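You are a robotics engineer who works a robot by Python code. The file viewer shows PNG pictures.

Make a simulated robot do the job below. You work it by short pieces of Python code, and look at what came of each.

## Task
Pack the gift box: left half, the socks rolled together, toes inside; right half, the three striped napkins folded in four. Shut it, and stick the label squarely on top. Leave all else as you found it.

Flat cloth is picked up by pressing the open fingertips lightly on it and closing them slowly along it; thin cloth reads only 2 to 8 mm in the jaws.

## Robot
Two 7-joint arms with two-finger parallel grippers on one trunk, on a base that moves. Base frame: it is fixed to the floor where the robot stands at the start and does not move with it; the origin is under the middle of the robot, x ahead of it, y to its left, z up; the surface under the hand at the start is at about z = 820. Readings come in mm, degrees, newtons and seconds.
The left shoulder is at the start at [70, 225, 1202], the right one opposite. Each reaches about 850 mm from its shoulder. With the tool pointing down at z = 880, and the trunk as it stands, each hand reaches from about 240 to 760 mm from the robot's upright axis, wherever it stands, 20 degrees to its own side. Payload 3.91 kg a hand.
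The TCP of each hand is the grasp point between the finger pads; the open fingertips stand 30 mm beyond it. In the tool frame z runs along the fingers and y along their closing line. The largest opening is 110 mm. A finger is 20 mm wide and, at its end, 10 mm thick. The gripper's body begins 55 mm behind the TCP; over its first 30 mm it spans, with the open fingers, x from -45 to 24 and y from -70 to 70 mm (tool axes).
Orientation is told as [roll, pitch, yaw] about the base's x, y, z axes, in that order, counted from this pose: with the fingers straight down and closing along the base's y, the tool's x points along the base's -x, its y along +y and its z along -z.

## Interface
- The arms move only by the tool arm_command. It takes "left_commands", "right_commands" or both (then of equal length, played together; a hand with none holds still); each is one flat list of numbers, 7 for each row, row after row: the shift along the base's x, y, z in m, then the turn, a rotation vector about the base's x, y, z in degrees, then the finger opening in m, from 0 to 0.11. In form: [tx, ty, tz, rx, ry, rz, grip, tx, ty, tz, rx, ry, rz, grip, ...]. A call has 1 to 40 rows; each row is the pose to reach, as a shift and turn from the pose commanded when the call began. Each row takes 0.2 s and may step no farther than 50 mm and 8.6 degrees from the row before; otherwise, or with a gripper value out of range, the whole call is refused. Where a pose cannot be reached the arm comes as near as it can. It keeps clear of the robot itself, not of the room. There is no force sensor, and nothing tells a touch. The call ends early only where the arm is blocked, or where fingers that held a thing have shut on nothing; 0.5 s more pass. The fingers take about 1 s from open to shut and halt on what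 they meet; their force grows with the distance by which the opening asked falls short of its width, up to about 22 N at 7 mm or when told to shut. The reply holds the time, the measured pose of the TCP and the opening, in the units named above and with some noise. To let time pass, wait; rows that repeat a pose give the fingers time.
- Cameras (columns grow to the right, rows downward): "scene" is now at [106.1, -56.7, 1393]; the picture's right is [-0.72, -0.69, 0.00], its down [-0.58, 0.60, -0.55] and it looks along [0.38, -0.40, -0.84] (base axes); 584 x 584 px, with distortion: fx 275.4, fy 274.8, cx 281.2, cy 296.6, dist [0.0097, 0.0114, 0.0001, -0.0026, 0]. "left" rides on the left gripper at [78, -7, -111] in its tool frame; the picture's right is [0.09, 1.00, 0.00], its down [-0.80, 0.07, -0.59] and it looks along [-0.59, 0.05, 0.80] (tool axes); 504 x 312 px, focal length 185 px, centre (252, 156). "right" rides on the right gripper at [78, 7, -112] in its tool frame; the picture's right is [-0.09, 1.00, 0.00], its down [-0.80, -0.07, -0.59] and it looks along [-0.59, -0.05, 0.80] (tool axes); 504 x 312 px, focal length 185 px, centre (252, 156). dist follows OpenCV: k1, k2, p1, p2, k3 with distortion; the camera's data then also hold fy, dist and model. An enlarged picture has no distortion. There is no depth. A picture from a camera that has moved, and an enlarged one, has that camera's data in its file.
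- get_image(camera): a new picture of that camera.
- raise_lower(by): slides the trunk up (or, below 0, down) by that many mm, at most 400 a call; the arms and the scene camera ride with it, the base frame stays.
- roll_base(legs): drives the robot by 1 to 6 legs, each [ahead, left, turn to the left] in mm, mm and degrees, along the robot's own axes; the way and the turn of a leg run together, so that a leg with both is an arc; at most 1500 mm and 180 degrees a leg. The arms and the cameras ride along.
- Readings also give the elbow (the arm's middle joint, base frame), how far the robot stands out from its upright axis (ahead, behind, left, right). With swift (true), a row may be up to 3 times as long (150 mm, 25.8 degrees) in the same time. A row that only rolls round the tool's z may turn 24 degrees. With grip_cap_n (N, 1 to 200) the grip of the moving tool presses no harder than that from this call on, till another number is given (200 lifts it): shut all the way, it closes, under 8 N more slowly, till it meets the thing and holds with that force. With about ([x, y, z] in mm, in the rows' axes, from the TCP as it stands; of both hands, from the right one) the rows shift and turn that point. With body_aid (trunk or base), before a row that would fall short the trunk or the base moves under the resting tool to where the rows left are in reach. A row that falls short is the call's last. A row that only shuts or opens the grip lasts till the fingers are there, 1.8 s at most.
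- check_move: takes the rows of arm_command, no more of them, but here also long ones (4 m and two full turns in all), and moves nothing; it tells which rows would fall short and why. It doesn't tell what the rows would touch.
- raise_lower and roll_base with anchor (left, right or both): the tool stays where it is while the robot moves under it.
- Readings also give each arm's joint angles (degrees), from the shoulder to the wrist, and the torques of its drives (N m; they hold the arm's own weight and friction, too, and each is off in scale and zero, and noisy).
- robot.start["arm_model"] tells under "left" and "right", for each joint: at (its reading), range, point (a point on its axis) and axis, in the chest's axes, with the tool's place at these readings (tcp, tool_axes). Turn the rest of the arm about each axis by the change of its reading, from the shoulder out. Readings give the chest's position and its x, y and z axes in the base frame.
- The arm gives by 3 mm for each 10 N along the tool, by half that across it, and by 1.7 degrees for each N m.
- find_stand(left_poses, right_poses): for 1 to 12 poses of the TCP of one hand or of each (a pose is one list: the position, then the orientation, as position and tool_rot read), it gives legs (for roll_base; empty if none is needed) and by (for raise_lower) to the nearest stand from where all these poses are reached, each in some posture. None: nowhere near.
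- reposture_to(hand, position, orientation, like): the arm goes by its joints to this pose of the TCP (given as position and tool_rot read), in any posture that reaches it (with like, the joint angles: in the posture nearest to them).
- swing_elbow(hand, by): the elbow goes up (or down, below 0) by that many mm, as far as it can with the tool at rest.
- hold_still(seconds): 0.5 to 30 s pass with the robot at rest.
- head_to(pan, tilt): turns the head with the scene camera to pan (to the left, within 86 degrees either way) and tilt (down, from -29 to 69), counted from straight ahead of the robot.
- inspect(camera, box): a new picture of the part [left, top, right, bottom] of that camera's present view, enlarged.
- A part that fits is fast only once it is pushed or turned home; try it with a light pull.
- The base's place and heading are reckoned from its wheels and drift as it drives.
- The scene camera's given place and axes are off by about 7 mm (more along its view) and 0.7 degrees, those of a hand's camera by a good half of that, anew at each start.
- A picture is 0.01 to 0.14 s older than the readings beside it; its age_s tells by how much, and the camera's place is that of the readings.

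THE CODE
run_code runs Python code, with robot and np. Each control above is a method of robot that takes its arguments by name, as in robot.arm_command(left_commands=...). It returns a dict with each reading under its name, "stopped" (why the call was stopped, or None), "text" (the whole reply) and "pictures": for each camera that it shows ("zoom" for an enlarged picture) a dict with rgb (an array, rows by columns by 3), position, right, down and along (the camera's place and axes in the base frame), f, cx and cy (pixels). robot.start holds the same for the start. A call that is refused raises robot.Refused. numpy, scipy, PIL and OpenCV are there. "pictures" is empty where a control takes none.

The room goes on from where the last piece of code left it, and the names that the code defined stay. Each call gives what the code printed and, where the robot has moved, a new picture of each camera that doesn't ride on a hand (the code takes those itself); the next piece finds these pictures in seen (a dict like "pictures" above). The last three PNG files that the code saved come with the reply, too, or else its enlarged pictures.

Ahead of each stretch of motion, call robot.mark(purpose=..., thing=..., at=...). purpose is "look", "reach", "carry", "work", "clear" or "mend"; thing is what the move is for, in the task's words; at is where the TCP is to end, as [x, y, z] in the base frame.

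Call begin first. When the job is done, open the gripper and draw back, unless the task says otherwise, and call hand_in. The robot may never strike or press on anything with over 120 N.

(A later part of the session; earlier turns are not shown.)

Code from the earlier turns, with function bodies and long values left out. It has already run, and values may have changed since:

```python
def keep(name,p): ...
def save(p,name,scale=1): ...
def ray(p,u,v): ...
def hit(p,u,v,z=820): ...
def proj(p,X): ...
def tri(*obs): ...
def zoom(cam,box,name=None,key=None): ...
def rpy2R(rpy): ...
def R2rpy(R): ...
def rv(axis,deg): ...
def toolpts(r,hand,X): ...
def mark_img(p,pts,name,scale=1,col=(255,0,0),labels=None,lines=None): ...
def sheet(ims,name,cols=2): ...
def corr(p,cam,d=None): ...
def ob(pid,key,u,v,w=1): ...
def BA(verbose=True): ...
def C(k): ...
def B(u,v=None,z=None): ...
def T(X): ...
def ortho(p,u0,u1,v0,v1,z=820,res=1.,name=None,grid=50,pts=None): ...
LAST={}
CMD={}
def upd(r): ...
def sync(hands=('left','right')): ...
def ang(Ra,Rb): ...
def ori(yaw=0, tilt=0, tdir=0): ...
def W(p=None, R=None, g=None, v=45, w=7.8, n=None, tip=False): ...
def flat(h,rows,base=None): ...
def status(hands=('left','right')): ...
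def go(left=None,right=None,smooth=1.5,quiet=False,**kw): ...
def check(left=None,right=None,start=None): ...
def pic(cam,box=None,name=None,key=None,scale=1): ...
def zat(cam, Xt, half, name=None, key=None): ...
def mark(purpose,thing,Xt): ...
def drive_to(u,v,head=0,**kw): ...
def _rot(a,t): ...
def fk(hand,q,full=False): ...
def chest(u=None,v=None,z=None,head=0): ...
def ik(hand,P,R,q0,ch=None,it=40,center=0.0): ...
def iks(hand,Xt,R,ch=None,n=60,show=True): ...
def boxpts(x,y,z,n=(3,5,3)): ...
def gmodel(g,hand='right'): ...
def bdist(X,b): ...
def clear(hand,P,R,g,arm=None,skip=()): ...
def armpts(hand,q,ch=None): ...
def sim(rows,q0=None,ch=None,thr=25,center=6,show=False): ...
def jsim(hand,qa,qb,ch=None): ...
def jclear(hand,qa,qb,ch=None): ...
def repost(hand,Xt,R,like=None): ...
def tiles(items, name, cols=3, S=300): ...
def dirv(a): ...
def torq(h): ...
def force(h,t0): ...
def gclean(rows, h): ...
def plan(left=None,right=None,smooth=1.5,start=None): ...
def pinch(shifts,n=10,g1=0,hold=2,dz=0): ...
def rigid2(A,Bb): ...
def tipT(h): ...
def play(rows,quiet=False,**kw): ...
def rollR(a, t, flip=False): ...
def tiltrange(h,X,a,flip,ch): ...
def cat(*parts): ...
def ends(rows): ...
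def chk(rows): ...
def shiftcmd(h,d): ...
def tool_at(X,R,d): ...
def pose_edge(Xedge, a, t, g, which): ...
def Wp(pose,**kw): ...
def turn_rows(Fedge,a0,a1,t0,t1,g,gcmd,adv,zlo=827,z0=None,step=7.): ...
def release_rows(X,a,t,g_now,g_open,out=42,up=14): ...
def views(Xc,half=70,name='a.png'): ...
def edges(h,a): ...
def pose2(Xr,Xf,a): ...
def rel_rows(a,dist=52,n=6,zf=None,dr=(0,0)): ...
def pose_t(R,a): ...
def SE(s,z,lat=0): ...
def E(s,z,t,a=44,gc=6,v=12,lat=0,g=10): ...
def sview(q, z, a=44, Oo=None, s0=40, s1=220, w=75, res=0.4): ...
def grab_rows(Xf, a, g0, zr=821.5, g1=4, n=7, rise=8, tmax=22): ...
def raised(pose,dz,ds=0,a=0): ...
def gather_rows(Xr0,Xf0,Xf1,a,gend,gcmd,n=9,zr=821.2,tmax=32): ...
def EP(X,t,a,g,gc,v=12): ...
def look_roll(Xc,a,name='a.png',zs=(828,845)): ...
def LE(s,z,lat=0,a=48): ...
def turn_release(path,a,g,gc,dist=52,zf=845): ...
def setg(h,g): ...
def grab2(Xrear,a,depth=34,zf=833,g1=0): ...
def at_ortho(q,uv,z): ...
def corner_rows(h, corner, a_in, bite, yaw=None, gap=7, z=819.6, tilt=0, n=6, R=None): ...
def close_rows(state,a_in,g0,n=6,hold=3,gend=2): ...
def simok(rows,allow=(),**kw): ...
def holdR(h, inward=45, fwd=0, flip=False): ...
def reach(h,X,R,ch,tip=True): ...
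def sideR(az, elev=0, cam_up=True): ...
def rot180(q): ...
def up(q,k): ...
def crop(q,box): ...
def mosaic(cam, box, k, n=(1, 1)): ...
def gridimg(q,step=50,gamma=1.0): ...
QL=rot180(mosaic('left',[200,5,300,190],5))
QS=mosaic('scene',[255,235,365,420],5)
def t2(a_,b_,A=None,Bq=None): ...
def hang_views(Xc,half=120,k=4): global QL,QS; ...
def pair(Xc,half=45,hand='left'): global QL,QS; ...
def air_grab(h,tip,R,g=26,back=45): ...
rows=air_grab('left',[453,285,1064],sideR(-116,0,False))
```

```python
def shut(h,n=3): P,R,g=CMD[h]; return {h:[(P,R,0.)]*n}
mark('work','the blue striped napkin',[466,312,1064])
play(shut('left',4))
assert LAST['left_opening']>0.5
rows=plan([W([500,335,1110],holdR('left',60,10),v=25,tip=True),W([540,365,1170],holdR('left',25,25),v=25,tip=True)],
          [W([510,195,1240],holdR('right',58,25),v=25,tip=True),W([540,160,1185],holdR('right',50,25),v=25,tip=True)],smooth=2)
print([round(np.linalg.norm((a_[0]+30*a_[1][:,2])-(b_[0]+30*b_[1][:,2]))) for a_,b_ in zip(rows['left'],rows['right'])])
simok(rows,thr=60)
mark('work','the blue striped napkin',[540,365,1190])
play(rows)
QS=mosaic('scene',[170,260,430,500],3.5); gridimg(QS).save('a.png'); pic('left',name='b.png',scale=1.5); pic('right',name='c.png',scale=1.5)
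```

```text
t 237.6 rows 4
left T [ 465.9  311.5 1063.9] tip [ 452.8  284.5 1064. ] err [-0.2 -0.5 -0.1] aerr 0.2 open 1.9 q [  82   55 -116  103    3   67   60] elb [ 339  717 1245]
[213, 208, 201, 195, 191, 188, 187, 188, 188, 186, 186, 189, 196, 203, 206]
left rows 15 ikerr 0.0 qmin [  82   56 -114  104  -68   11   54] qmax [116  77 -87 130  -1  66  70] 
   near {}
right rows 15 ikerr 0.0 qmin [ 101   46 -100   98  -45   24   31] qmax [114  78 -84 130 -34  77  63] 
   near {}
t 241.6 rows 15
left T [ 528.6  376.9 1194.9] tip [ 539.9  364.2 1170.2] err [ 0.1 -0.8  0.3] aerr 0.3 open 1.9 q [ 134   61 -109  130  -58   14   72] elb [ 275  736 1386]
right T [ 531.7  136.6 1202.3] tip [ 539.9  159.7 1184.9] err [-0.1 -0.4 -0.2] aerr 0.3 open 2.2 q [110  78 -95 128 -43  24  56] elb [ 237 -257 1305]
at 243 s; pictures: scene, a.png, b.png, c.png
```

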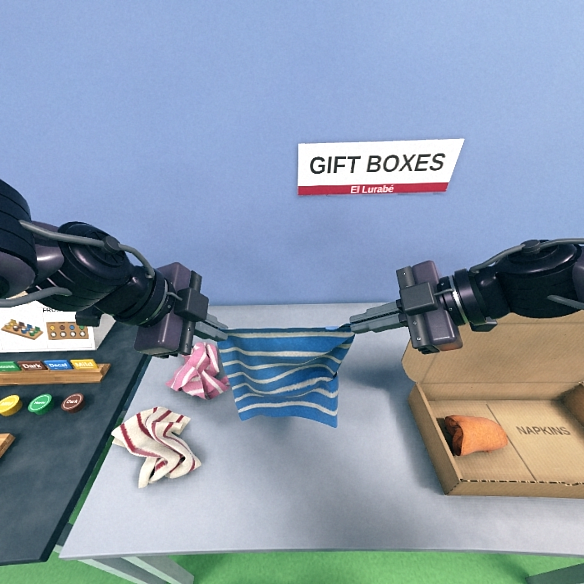

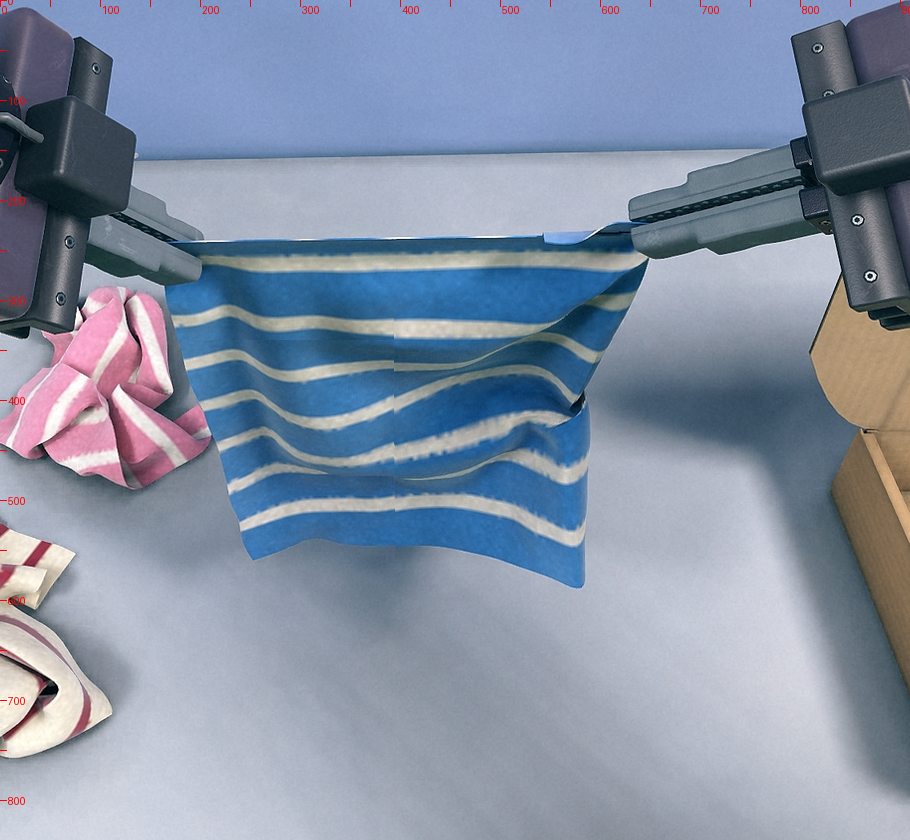

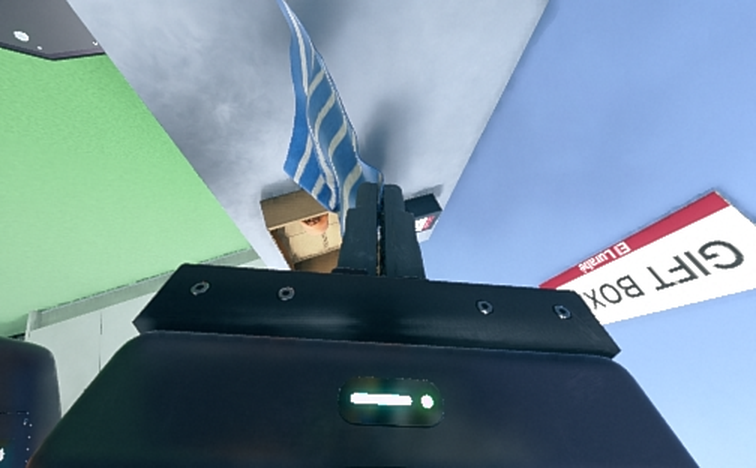

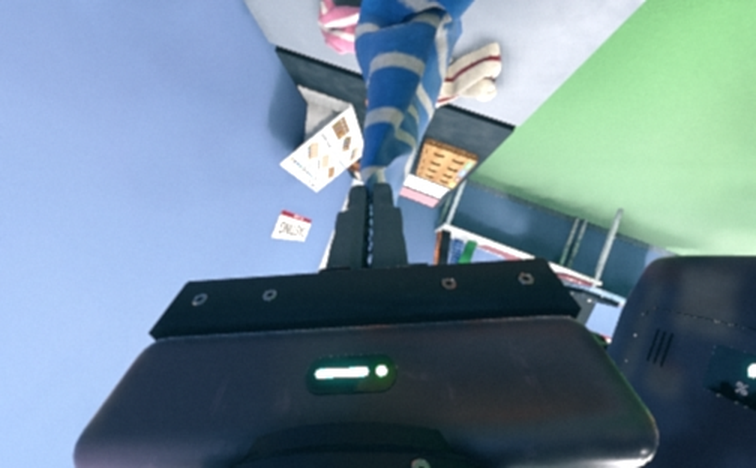

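```python
rows=plan([W([540,320,1215],holdR('left',18,35),v=20,tip=True),W([540,280,1245],holdR('left',12,40),v=20,tip=True)],
          [W([540,175,1100],holdR('right',72,10),v=25,tip=True),W([540,215,1058],sideR(88,0,False),v=20,tip=True)],smooth=2)
print([round(np.linalg.norm((a_[0]+30*a_[1][:,2])-(b_[0]+30*b_[1][:,2]))) for a_,b_ in zip(rows['left'],rows['right'])])
st_=ends(rows)
r2=plan(None,[W(g=34,n=3),W([535,150,1020],v=18,tip=True)],start=st_,smooth=1)
rows=cat(rows,r2); rows['right']=gclean(rows['right'],'right')
simok(rows,thr=60)
mark('mend','the blue napkin\'s corner',[535,120,1020])
play(rows)
upd(robot.hold_still(seconds=1.5))
def hang_views(Xc,half=120,hand='left'):
    global QL,QS
    out=[]
    for cam in(hand,'scene'):
        p=pic(cam); Hh,Ww=p['rgb'].shape[:2]; X=B(np.array(Xc,float)); uv=proj(p,X)[0]; s=half*p['f']/((X-p['position'])@p['along'])
        kk=min(6,400/s); box=[max(0,int(uv[0]-s*.75)),max(0,int(uv[1]-s)),min(Ww,int(uv[0]+s*.75)),min(Hh,int(uv[1]+s))]
        q=mosaic(cam,box,kk)
        if q['down'][2]>0 and cam!='scene': q=rot180(q)
        out.append(q)
    QL,QS=out; gridimg(QL,gamma=0.75).save('a.png'); gridimg(QS).save('b.png')
hang_views([540,250,1030],130,'right')
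```

```text
[201, 190, 181, 180, 181, 183, 187, 195, 198]
left rows 18 ikerr 0.0 qmin [ 131   32 -106  126  -70    5   72] qmax [143  60 -98 131 -60  13  95] 
   near {}
right rows 18 ikerr 0.0 qmin [ 55  64 -99  99 -41  25  53] qmax [108  78 -90 127   5  58  62] 
   near {('body', 'flaps'): (25, 17), ('wrist', 'lid'): (39, 16), ('wrist', 'flaps'): (34, 11), ('cam', 'wallL'): (53, 17), ('cam', 'flaps'): (57, 4), ('arm', 'lid'): (39, 16), ('arm', 'flaps'): (34, 12)}
t 247.7 rows 18
left T [ 521.   284.9 1268.4] tip [ 539.8  278.7 1245.8] err [-0.1 -1.3  0.9] aerr 0.3 open 1.9 q [ 144   32 -100  127  -69    7   96] elb [ 312  625 1492]
right T [ 533.4  120.2 1020.1] tip [ 534.5  150.2 1020.2] err [-0.5  0.2  0.1] aerr 0.3 open 34.4 q [  66   68 -106  100   14   56   63] elb [ 277 -238 1220]
at 250 s; pictures: scene, a.png, b.png
```

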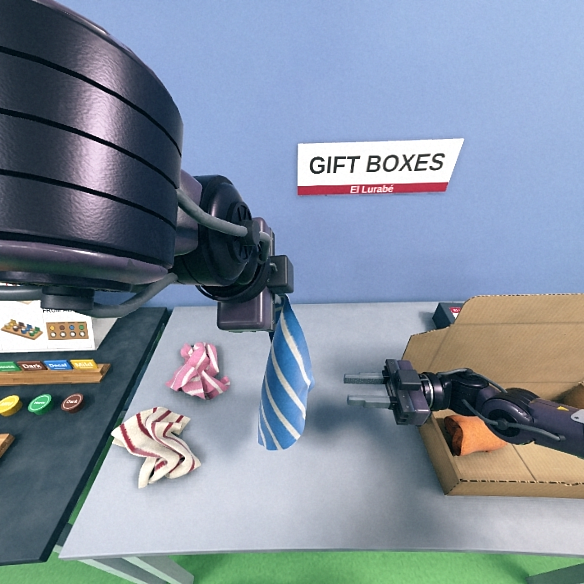

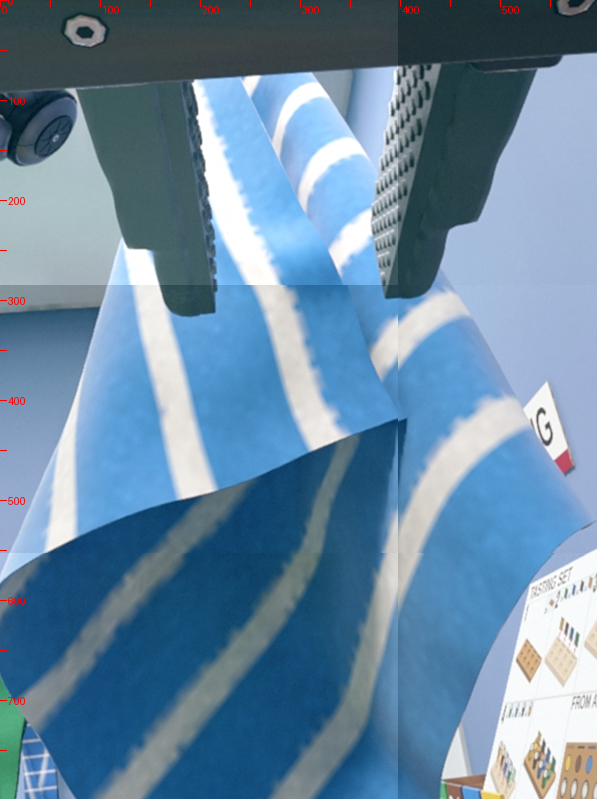

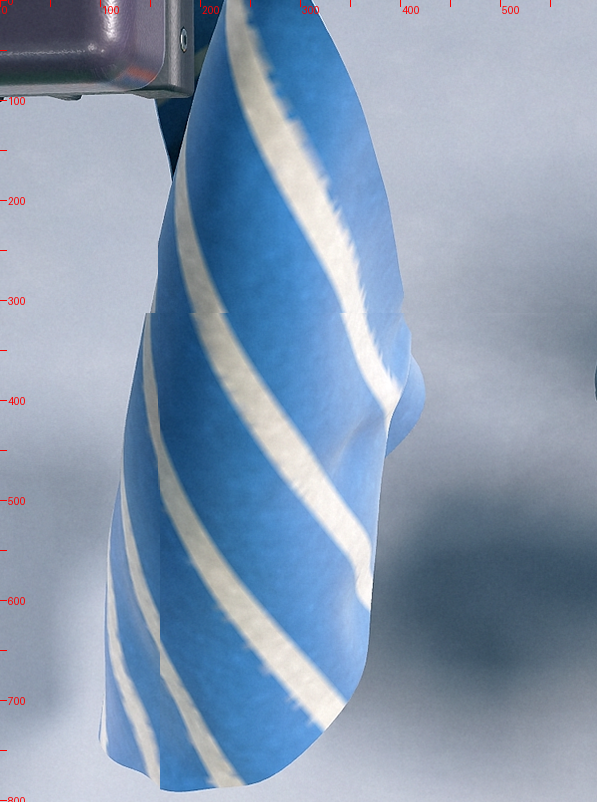

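```python
for nm,x,y in(('C0',(405,418),(410,345)),('s1',(330,441),(393,405)),('s2',(195,495),(365,595))): print(nm,t2(x,y))
Rn=rv([0,0,1],-90)@CMD['left'][1]
rows=plan([W([520,290,1245],Rn,tip=True,w=6.5)],[W([490,160,1015],sideR(80,0,False),30,tip=True)],smooth=3); simok(rows,thr=60)
mark('mend','the blue napkin\'s corner',[500,210,1015])
play(rows)
upd(robot.hold_still(seconds=1.5))
hang_views([520,250,1020],110,'right')
```

```text
C0 (array([ 569.8,  212.8, 1011.2]), [4.9, 4.9])
s1 (array([ 548.8,  219.5, 1008. ]), [4.2, 4.2])
s2 (array([501.9, 230.3, 993.8]), [6.7, 6.7])
left rows 17 ikerr 0.0 qmin [ 123   33 -100  101  -68    6  -14] qmax [143  52 -94 127 -54  56  94] 
   near {}
right rows 17 ikerr 0.0 qmin [  46   68 -105   99    9   46   54] qmax [ 65  76 -90 112  13  57  63] 
   near {('body', 'flaps'): (26, 0), ('wrist', 'lid'): (41, 0), ('wrist', 'flaps'): (40, 0), ('cam', 'wallL'): (53, 0), ('arm', 'lid'): (41, 0), ('arm', 'flaps'): (40, 0)}
t 256.1 rows 17
left T [ 525.4  308.1 1267.7] tip [ 519.2  289.2 1245.2] err [-0.8 -0.8  0.2] aerr 0.3 open 1.9 q [ 134   44 -113  104  -45   59   -6] elb [ 324  675 1434]
right T [ 484.9  131.  1015.3] tip [ 490.1  160.6 1015.4] err [0.1 0.6 0.3] aerr 0.2 open 30.4 q [  64   75 -112  112   18   45   57] elb [ 242 -253 1230]
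at 258 s; pictures: scene, a.png, b.png
```

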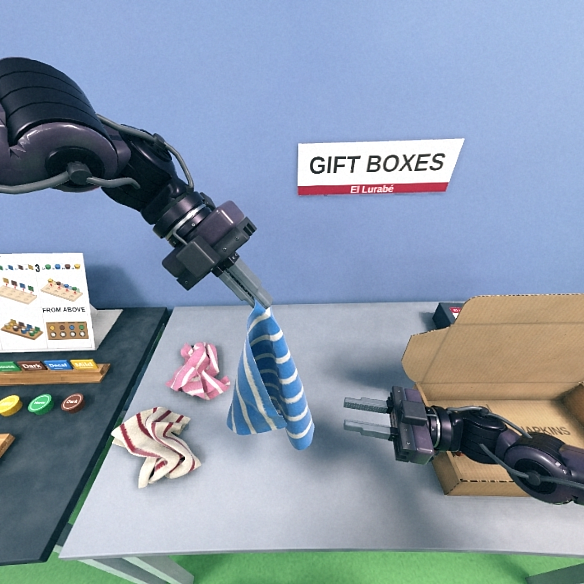

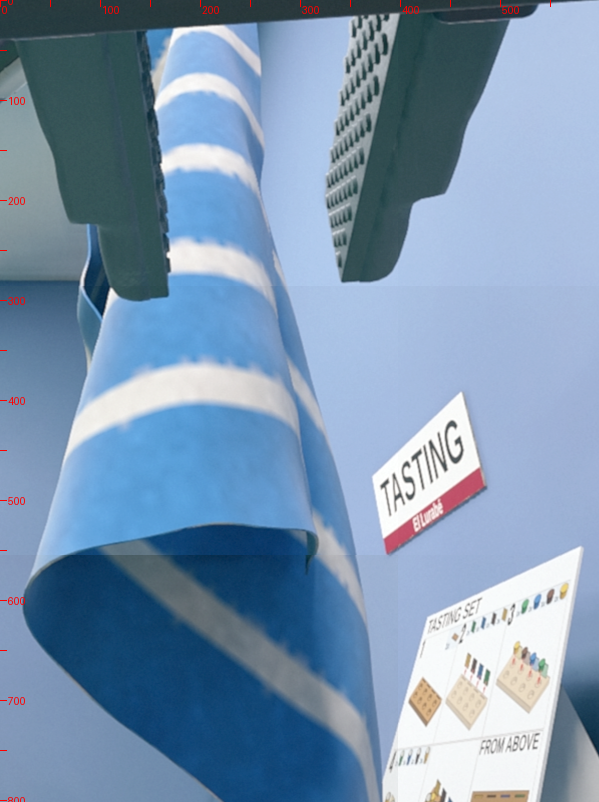

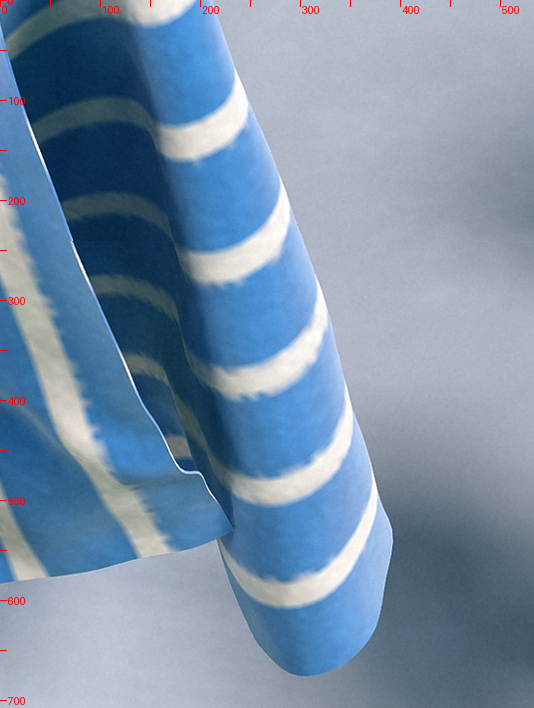

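```python
QL=rot180(mosaic('right',[215,60,345,200],5)); QS=mosaic('scene',[222,370,322,460],6)
gridimg(QL,gamma=0.75).save('a.png'); gridimg(QS).save('b.png')
pl=pic('left',name='c.png',scale=2)
```

```text
at 260 s; pictures: a.png, b.png, c.png
```

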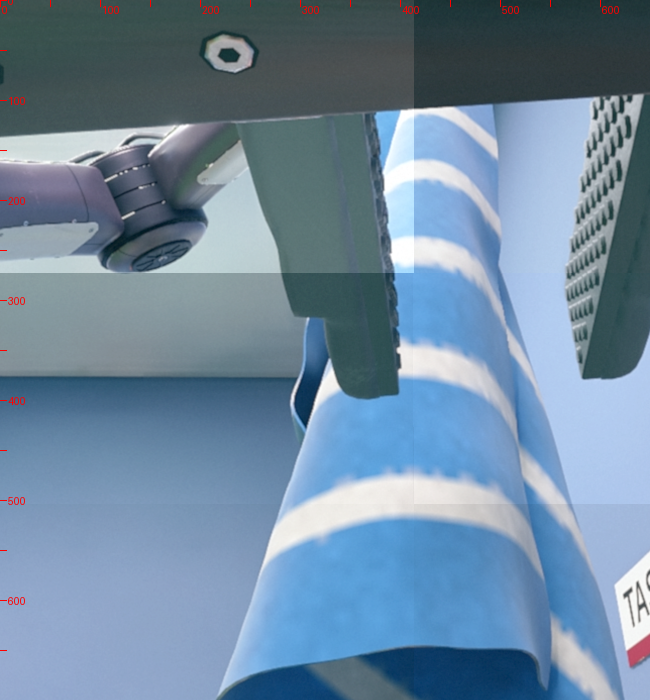

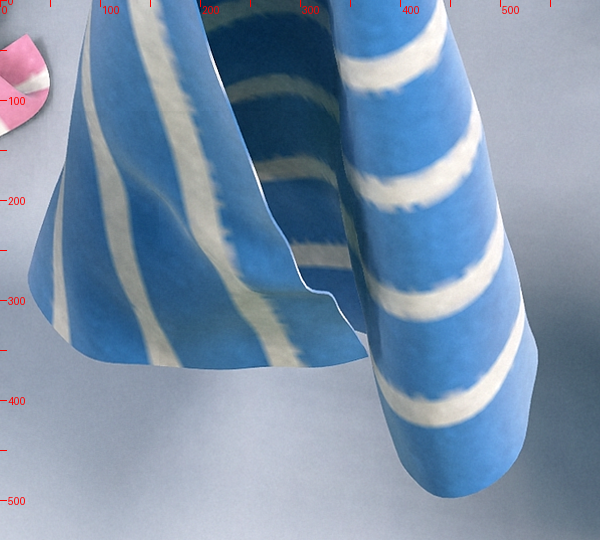

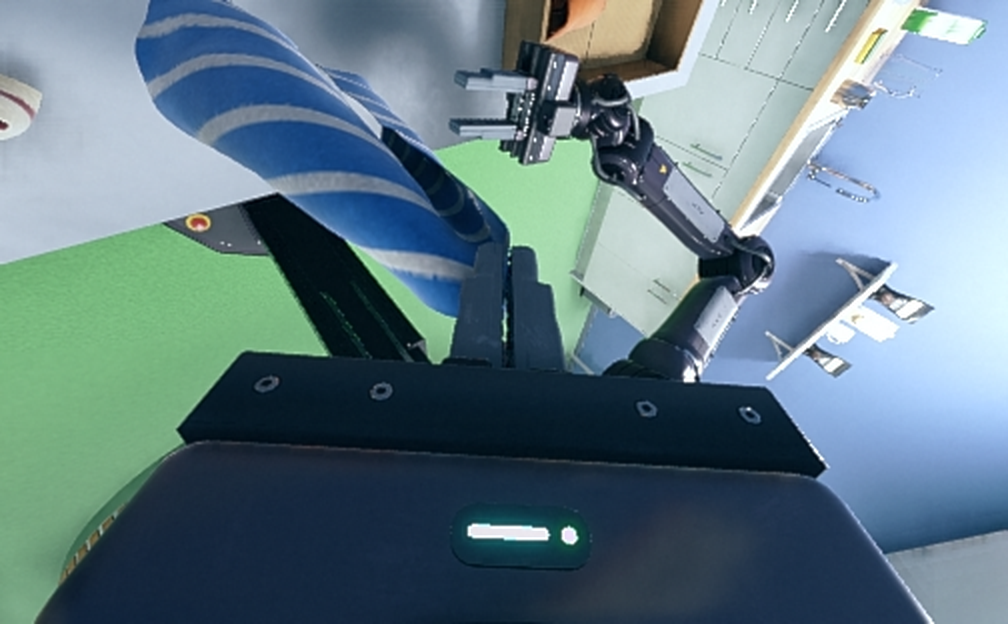

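```python
for nm,x,y in(('kink',(292,405),(308,290)),('kink2',(296,388),(330,295)),('edge',(305,330),(262,200)),('C0',(312,450),(367,357)),('tube bottom',(217,700),(450,497)),('tube s7',(262,562),(420,415)),('tube s6',(318,392),(400,305))): print(nm,t2(x,y))
for uv in((367,357),(262,200),(280,363)):
    o,d=ray(QS,*uv); L=[o+d*t for t in np.linspace(480,560,5)]; print(uv,np.round(T(np.array(L))).tolist(),np.round(proj(QL,L)).tolist())
```

```text
kink (array([ 456.4,  285.4, 1063.9]), [1.1, 1.1])
kink2 (array([ 456. ,  279.1, 1065.5]), [2.8, 2.8])
edge (array([ 461.3,  296.3, 1097.3]), [0.2, 0.2])
C0 (array([ 456.7,  268.9, 1039.3]), [7.0, 7.0])
tube bottom (array([440.8, 247.2, 976.6]), [2.1, 2.1])
tube s7 (array([ 449.4,  255.7, 1007.9]), [1.6, 1.6])
tube s6 (array([ 460.5,  260.2, 1053.9]), [4.1, 4.1])
(367, 357) [[442.0, 270.0, 1054.0], [451.0, 270.0, 1036.0], [459.0, 271.0, 1018.0], [468.0, 271.0, 1000.0], [476.0, 271.0, 982.0]] [[237.0, 414.0], [265.0, 475.0], [296.0, 541.0], [329.0, 612.0], [365.0, 688.0]]
(262, 200) [[475.0, 298.0, 1073.0], [485.0, 300.0, 1056.0], [496.0, 301.0, 1039.0], [506.0, 302.0, 1022.0], [516.0, 304.0, 1004.0]] [[348.0, 397.0], [380.0, 449.0], [414.0, 503.0], [449.0, 560.0], [487.0, 619.0]]
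(280, 363) [[440.0, 293.0, 1055.0], [449.0, 294.0, 1037.0], [458.0, 295.0, 1019.0], [466.0, 296.0, 1000.0], [475.0, 297.0, 982.0]] [[234.0, 446.0], [260.0, 506.0], [288.0, 569.0], [318.0, 636.0], [350.0, 708.0]]
at 260 s; pictures: none, as the robot has not moved
```

```python
Rg=sideR(76,0,False)
rows=plan(None,[W([412,205,1024],Rg,24,v=25,tip=True),W([424,258,1024],v=18,tip=True),W([456,258,1024],v=9,tip=True)]); simok(rows,thr=40)
mark('mend','the blue napkin\'s corner',[450,230,1024])
play(rows)
upd(robot.hold_still(seconds=0.8))
pair([465,280,1022],55,'right')
```

```text
right rows 12 ikerr 0.0 qmin [  44   68 -109  114   13   24   44] qmax [ 62  80 -93 128  17  44  56] 
   near {}
t 262.9 rows 12
right T [ 448.6  229.3 1023.6] tip [ 455.9  258.4 1023.6] err [-0.1  0.4 -0.4] aerr 0.1 open 24.5 q [  61   67 -114  124   22   24   51] elb [ 274 -235 1205]
at 264 s; pictures: scene, a.png
```

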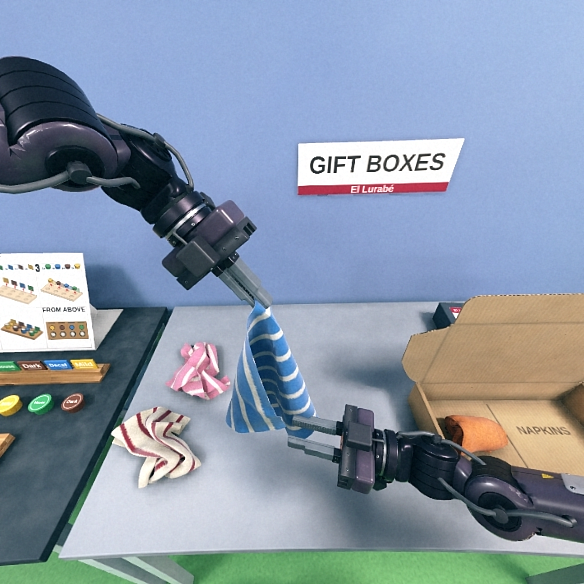

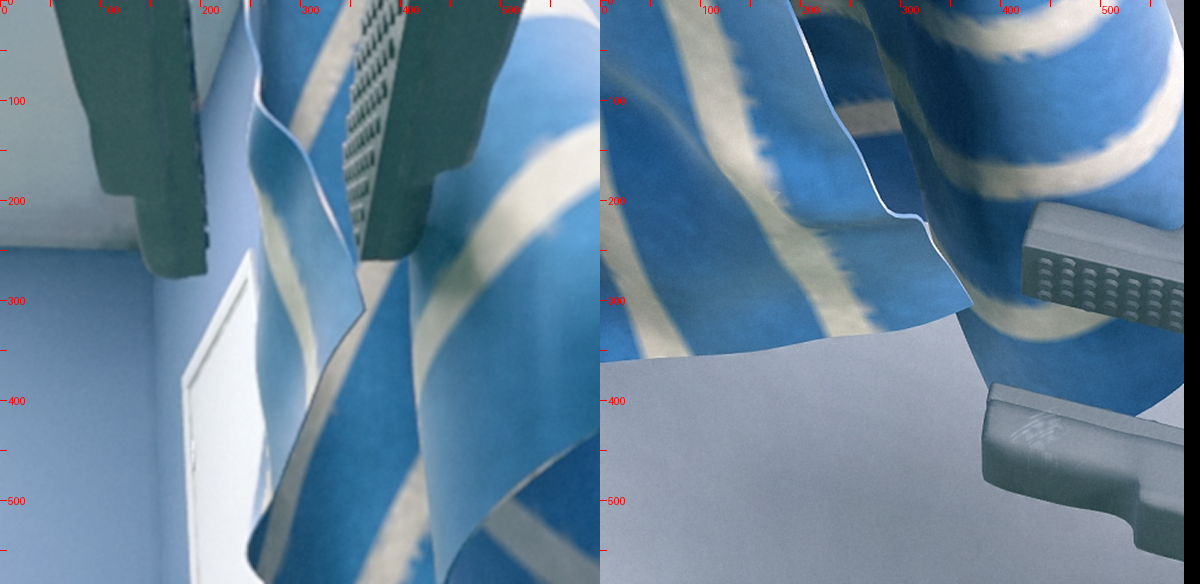

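```python
c0=t2((365,310),(373,304));s1_=t2((315,385),(254,335));k_=t2((259,92),(288,210));print(c0,s1_,k_)
tip=c0[0]+(s1_[0]-c0[0])/np.linalg.norm(s1_[0]-c0[0])*25+[-1,0,9]; print(tip)
Rg=sideR(88,0,False)
rows=plan(None,[W([c0[0][0]-3,260,tip[2]],Rg,v=8,tip=True),W(tip,v=9,tip=True)],smooth=1); simok(rows,thr=40)
play(rows)
pair([468,285,1022],55,'right')
```

```text
(array([ 469.7,  264.2, 1010.5]), [1.3, 1.3]) (array([ 466.7,  287.3, 1005.8]), [1.8, 1.8]) (array([ 459.4,  278.7, 1066.7]), [1.9, 1.9])
[ 465.54  288.5  1014.56]
right rows 7 ikerr 0.0 qmin [  55   59 -110  113    7   27   52] qmax [ 60  66 -99 121  19  37  54] 
   near {}
t 267.7 rows 7
right T [ 463.6  258.8 1014.7] tip [ 464.6  288.8 1014.8] err [-0.9  0.3  0.1] aerr 0.2 open 24.5 q [  64   57 -110  114   15   33   55] elb [ 315 -210 1193]
at 268 s; pictures: scene, a.png
```

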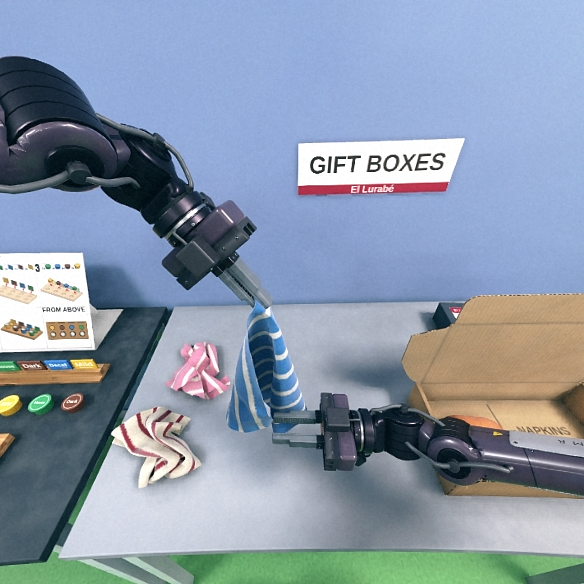

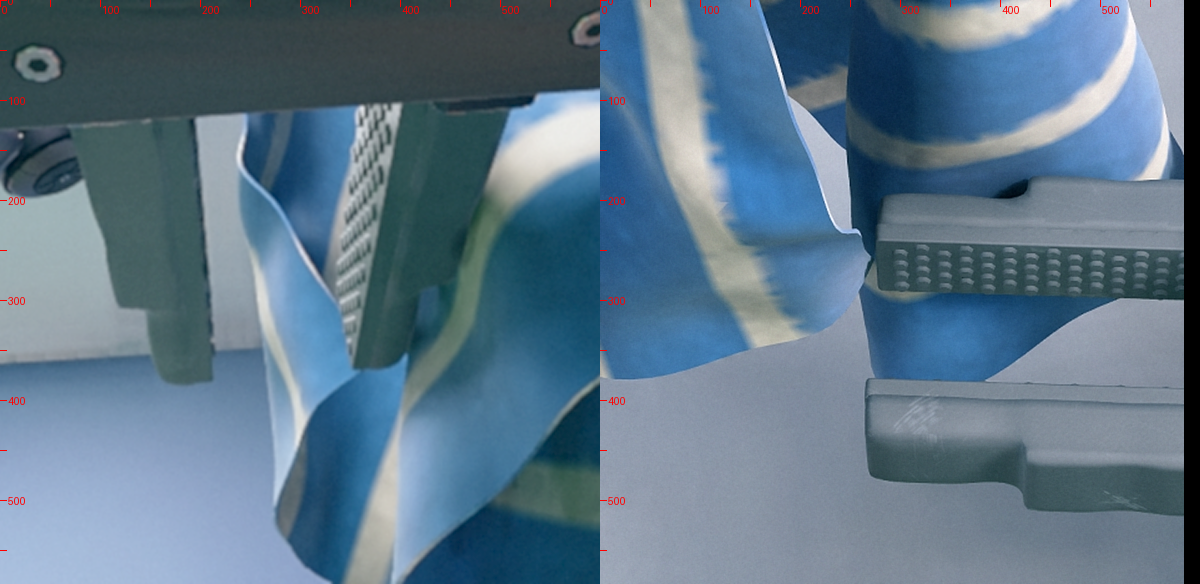

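```python
rows=plan(None,[W([472,282,1017],g=42,v=6,n=3,tip=True),W([473,318,1020],v=10,tip=True)],smooth=1); simok(rows,thr=40)
play(rows)
pair([468,305,1022],55,'right')
```

```text
right rows 8 ikerr 0.0 qmin [  55   54 -108  112    7   30   53] qmax [ 62  59 -97 113  13  35  55] 
   near {}
t 270.7 rows 8
right T [ 471.8  288.5 1019.9] tip [ 472.9  318.5 1020. ] err [-0.1  0.5 -0.1] aerr 0.3 open 42.5 q [  65   52 -110  112   16   29   57] elb [ 336 -192 1187]
at 271 s; pictures: scene, a.png
```

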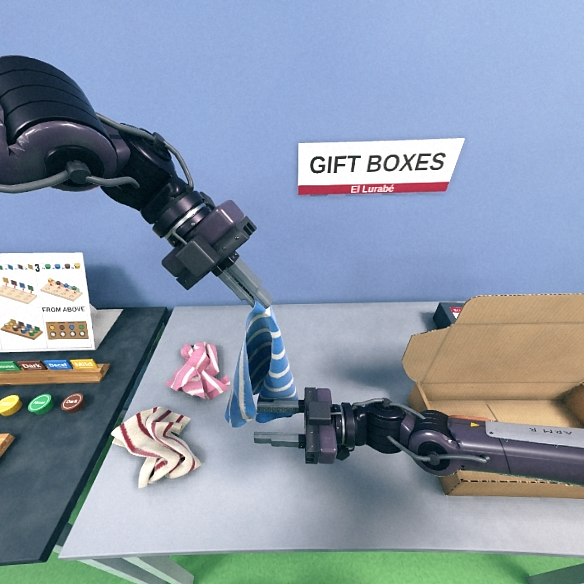

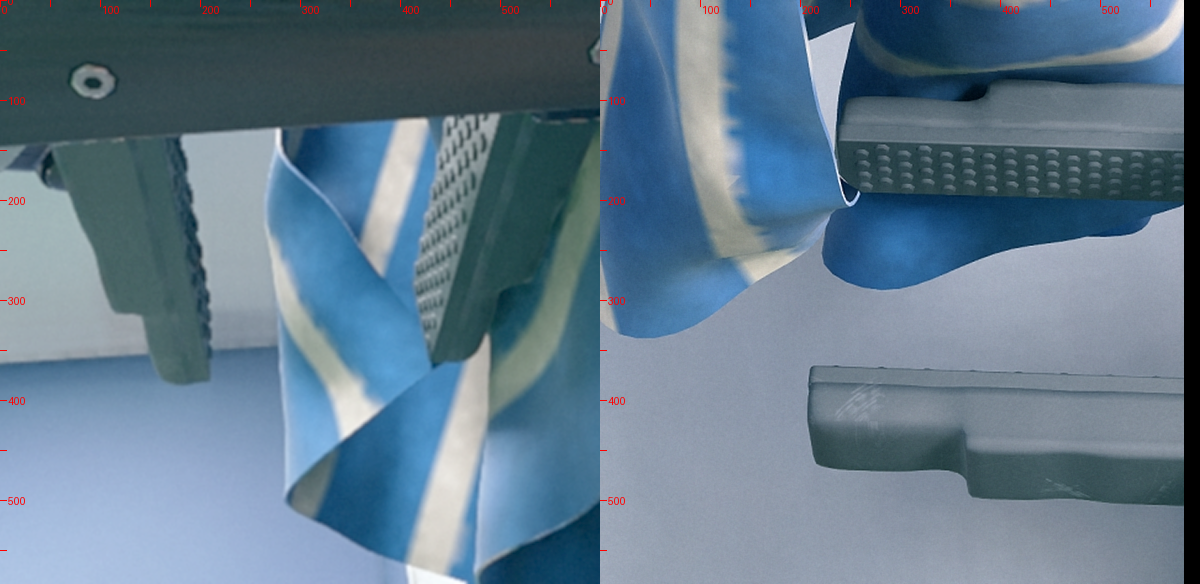

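```python
rows=plan(None,[W([472,252,1028],v=16,tip=True),W([471,252,1052],g=46,v=10,tip=True)],smooth=1); simok(rows,thr=40)
play(rows)
upd(robot.hold_still(seconds=0.5))
pair([468,280,1035],55,'right')
```

```text
right rows 8 ikerr 0.0 qmin [  59   54 -108  112    5   31   55] qmax [ 64  67 -97 118  14  38  57] 
   near {}
t 276.1 rows 8
right T [ 469.5  222.  1051.9] tip [ 470.7  252.  1052. ] err [-0.4 -0.  -0.1] aerr 0.3 open 46.5 q [  69   66 -109  118   12   37   58] elb [ 285 -234 1220]
at 277 s; pictures: scene, a.png
```

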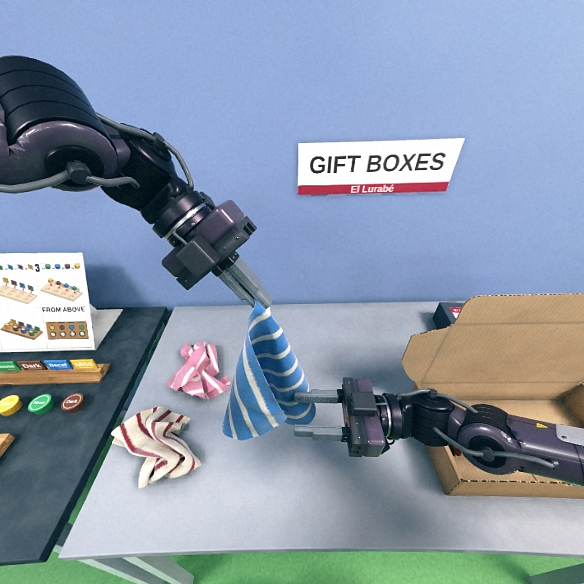

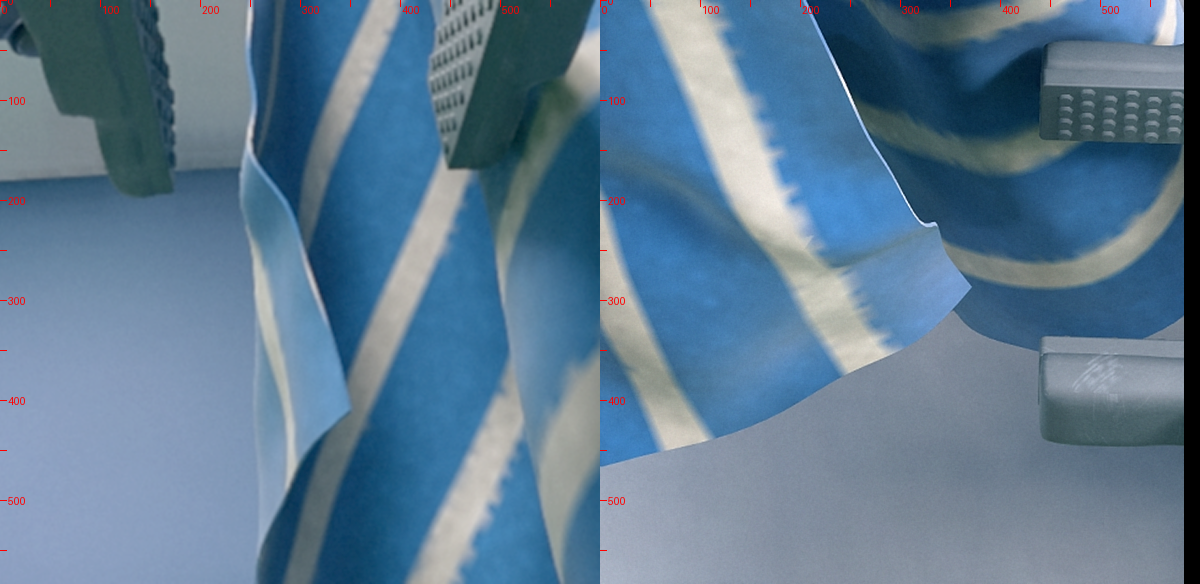

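```python
c0=t2((351,410),(371,287));s1_=t2((288,485),(268,362));print(c0,s1_)
rows=plan(None,[W([470,296,1046],v=14,tip=True),W([469,298,c0[0][2]+8],v=10,tip=True)],smooth=1); simok(rows,thr=40)
play(rows)
pair([468,290,1022],55,'right')
```

```text
(array([ 477. ,  265.8, 1011.8]), [3.5, 3.5]) (array([ 466.5,  285.7, 1004.7]), [2.9, 2.9])
right rows 7 ikerr 0.0 qmin [  56   57 -107  113    7   31   53] qmax [ 67  65 -99 117  10  36  58] 
   near {}
t 281.9 rows 7
right T [ 467.8  267.9 1019.1] tip [ 468.9  297.9 1019.2] err [-0.2 -0.1 -0.7] aerr 0.3 open 46.5 q [  65   56 -110  113   15   32   56] elb [ 322 -205 1193]
at 282 s; pictures: scene, a.png
```

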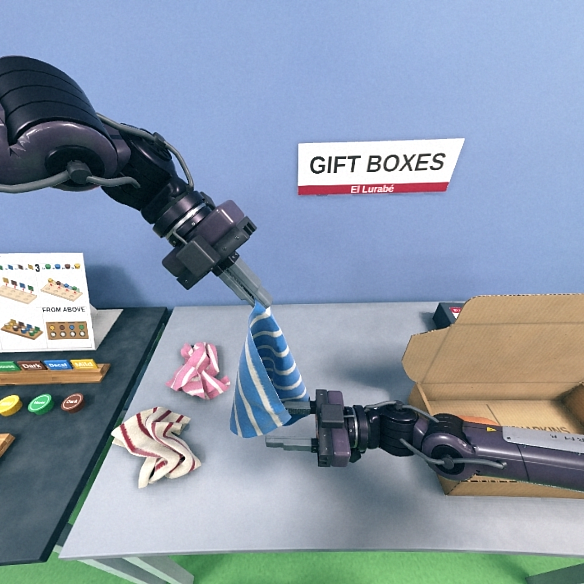

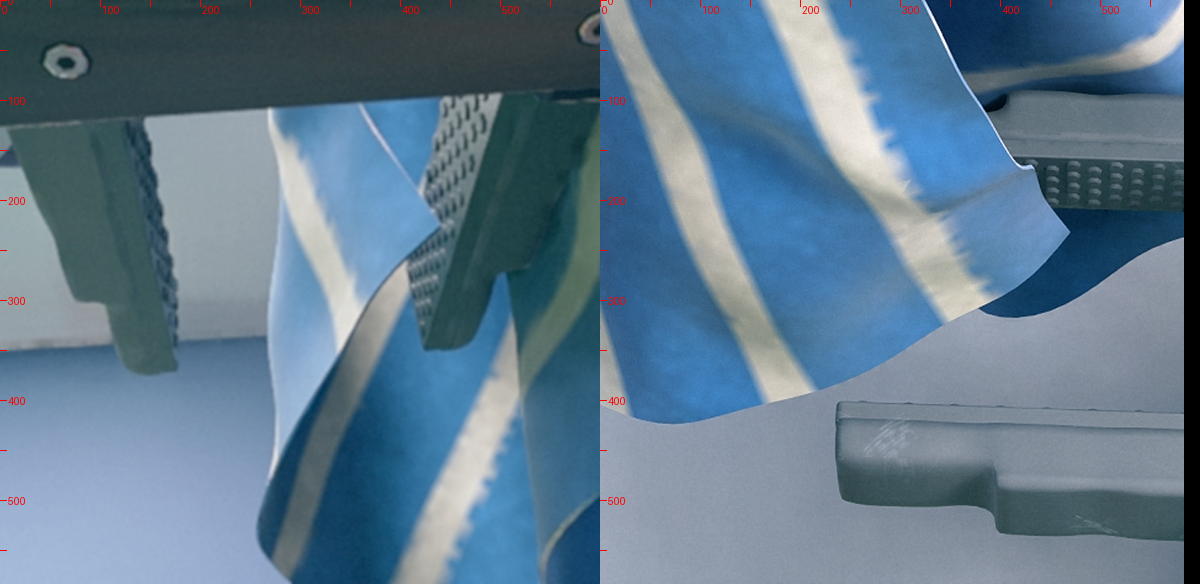

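```python
c0=t2((440,227),(470,232));s1_=t2((350,330),(365,314));print(c0,s1_)
rows=plan(None,[W([473,c0[0][1]+27,1017],g=20,v=9,tip=True)],smooth=1)
st_=rows['right'][-1]; rows['right']+= [(st_[0],st_[1],0.)]*4
mark('work','the blue striped napkin',T(st_[0]))
play(rows)
pair([473,275,1020],55,'right')
```

```text
(array([ 486. ,  255.2, 1010.5]), [0.3, 0.3]) (array([ 473.3,  275.9, 1004.9]), [1.0, 1.0])
t 284.2 rows 7
right T [ 471.1  251.9 1016.9] tip [ 472.3  281.9 1017. ] err [-0.9 -0.3 -0.1] aerr 0.3 open 1.9 q [  65   58 -110  113   15   34   56] elb [ 313 -213 1196]
at 284 s; pictures: scene, a.png
```

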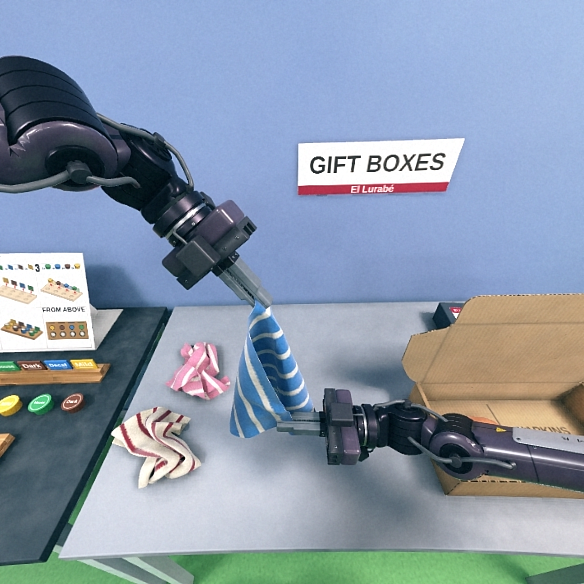

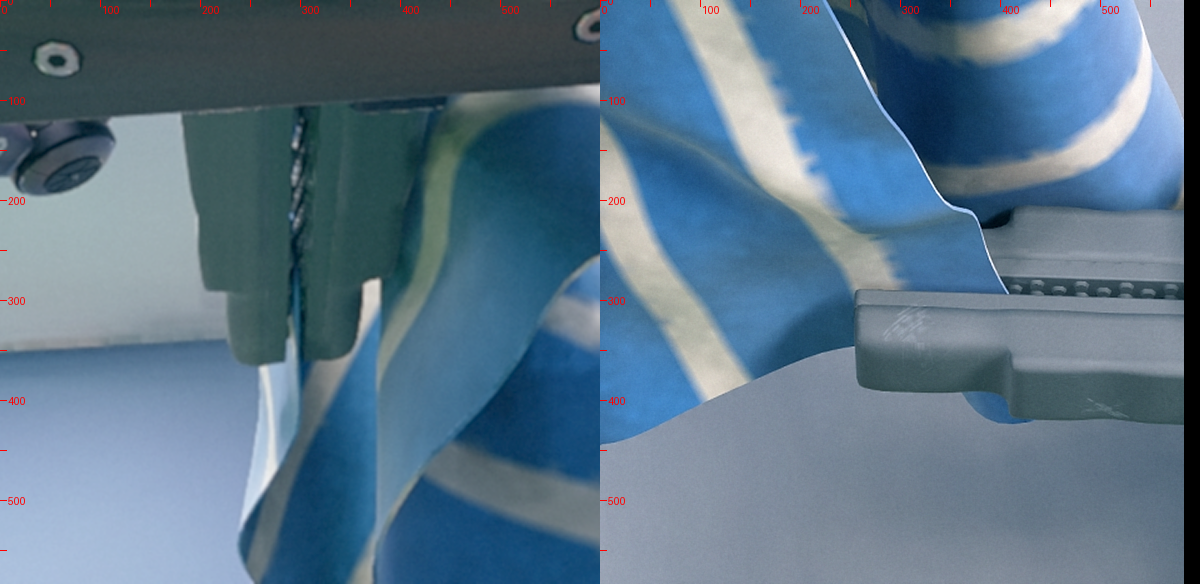

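```python
def tipdist(rows): return [round(np.linalg.norm((a_[0]+30*a_[1][:,2])-(b_[0]+30*b_[1][:,2]))) for a_,b_ in zip(rows['left'],rows['right'])]
rows=plan([W([525,345,1195],rv([0,0,1],-45)@holdR('left',15,35),v=25,tip=True),W([525,382,1135],holdR('left',15,25),v=25,tip=True)],
          [W([495,185,1075],holdR('right',52,10),v=25,tip=True),W([525,142,1135],holdR('right',18,25),v=25,tip=True)],smooth=2)
print(tipdist(rows)); simok(rows,thr=50)
mark('work','the blue striped napkin',[525,382,1160])
play(rows)
QS=pic('scene',[160,270,430,540]); gridimg(up(QS,1.5)).save('a.png'); pic('left',name='b.png',scale=1.5); pic('right',name='c.png',scale=1.5)
```

```text
[228, 217, 205, 196, 193, 195, 199, 201, 204, 209, 217, 228, 236, 240]
left rows 14 ikerr 0.0 qmin [ 123   44 -110  104  -70    6   -6] qmax [132  63 -97 134 -48  57  77] 
   near {}
right rows 14 ikerr 0.0 qmin [  65   60 -108  114  -72    4   54] qmax [115  75 -85 134  11  34  74] 
   near {}
t 288.7 rows 14
left T [ 512.1  389.4 1161.1] tip [ 524.3  381.7 1134.8] err [-0.6 -0.4 -0.2] aerr 0.2 open 1.9 q [ 135   56 -111  135  -64    8   78] elb [ 288  722 1401]
right T [ 512.   132.7 1160.8] tip [ 524.1  142.1 1135. ] err [-0.9  0.  -0.1] aerr 0.2 open 1.9 q [122  60 -98 135 -69   6  76] elb [ 302 -217 1364]
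at 290 s; pictures: scene, a.png, b.png, c.png
```

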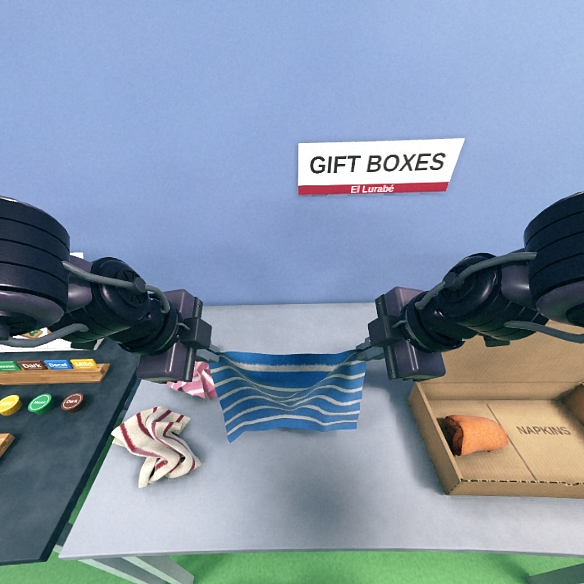

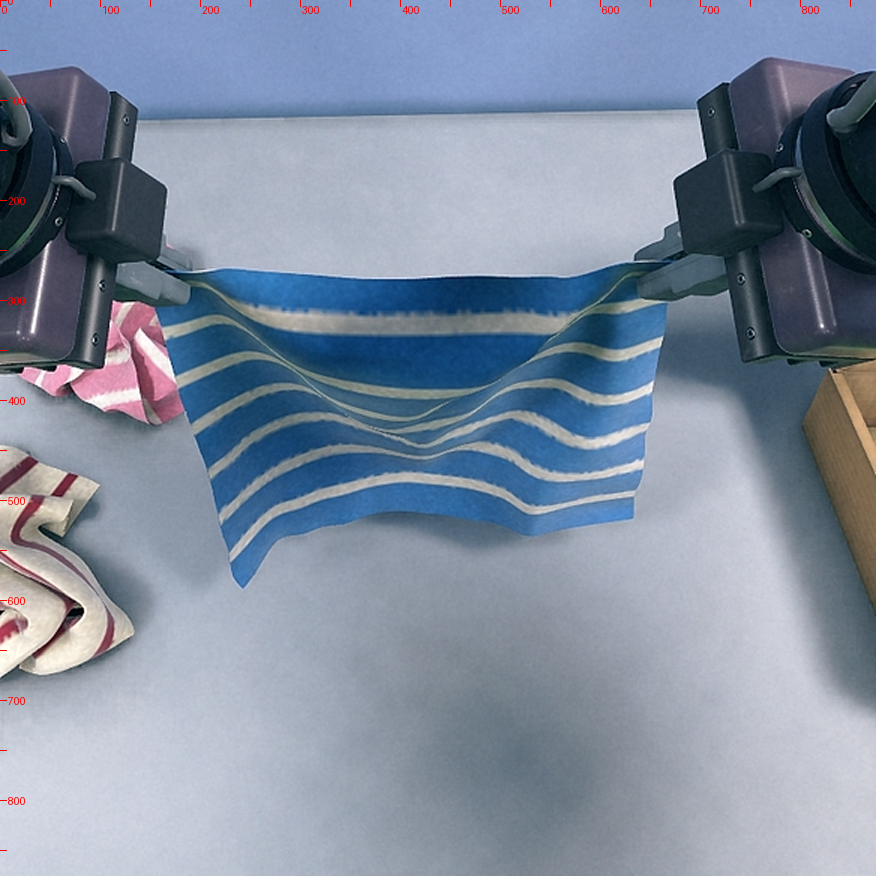

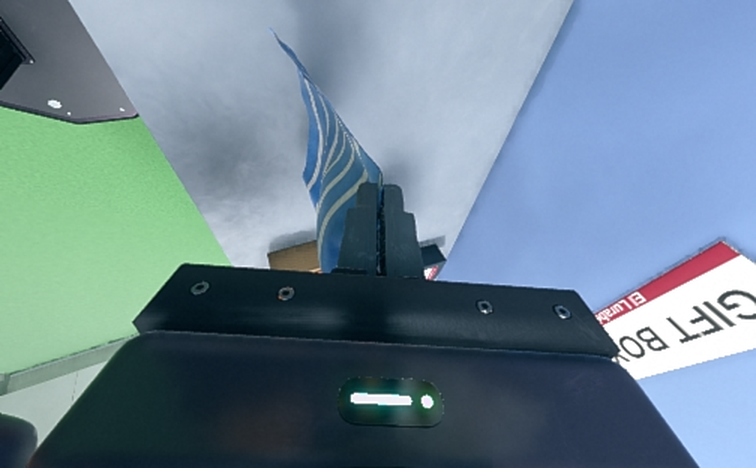

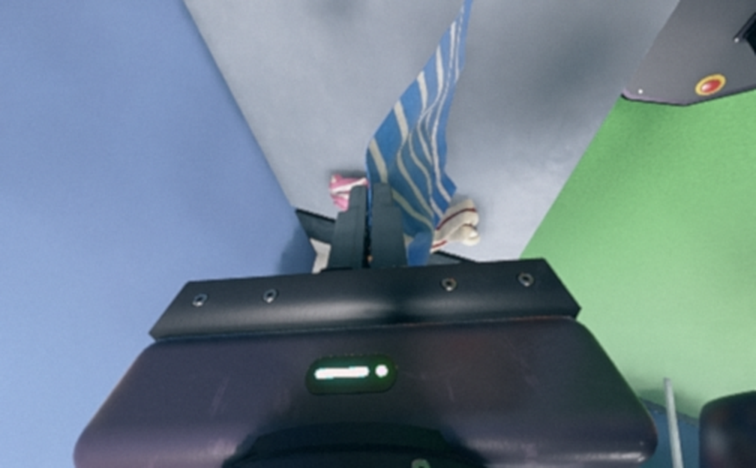

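```python
pl=pic('left'); QS2=pic('scene',[160,270,430,540])
print(T(tri((up(QS2,1.5),243,588),(up(pl,1.5),271,28))[0]), T(tri((up(QS2,1.5),633,518),(up(pl,1.5),303,181))[0]))
def both(u,z,fwd,half=128,vc=262,inw=3,v=22,g=None,n=None):
    return W([u,vc+half,z],holdR('left',inw,fwd),g,v=v,tip=True,n=n),W([u,vc-half,z],holdR('right',inw,fwd),g,v=v,tip=True,n=n)
def bplan(L,smooth=2): return plan([x[0] for x in L],[x[1] for x in L],smooth)
rows=bplan([both(500,1085,25),both(505,1050,25),both(570,1000,25),both(680,950,20),both(640,925,10),both(540,880,15),both(505,836,28)])
print(tipdist(rows)); simok(rows,thr=60)
```

```text
[515.83 378.99 819.72] [547.11 103.79 802.11]
[242, 246, 252, 255, 256, 256, 256, 256, 256, 256, 256, 256, 256, 256, 256, 256, 256, 256, 256, 256, 256, 256, 256, 256, 256, 256]
left rows 26 ikerr 0.0 qmin [  73   32 -116   90  -71  -50   56] qmax [ 132   55 -109  138  -47    6   90] 
   near {('finger', 'table'): (13, 25), ('body', 'table'): (59, 25)}
right rows 26 ikerr 0.0 qmin [  73   31 -115   90  -73  -51   58] qmax [125  59 -99 138 -48   5  92] 
   near {('finger', 'table'): (13, 25), ('body', 'table'): (59, 25), ('cam', 'flaps'): (13, 16)}
at 291 s; pictures: scene, 508_zoom.png
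```

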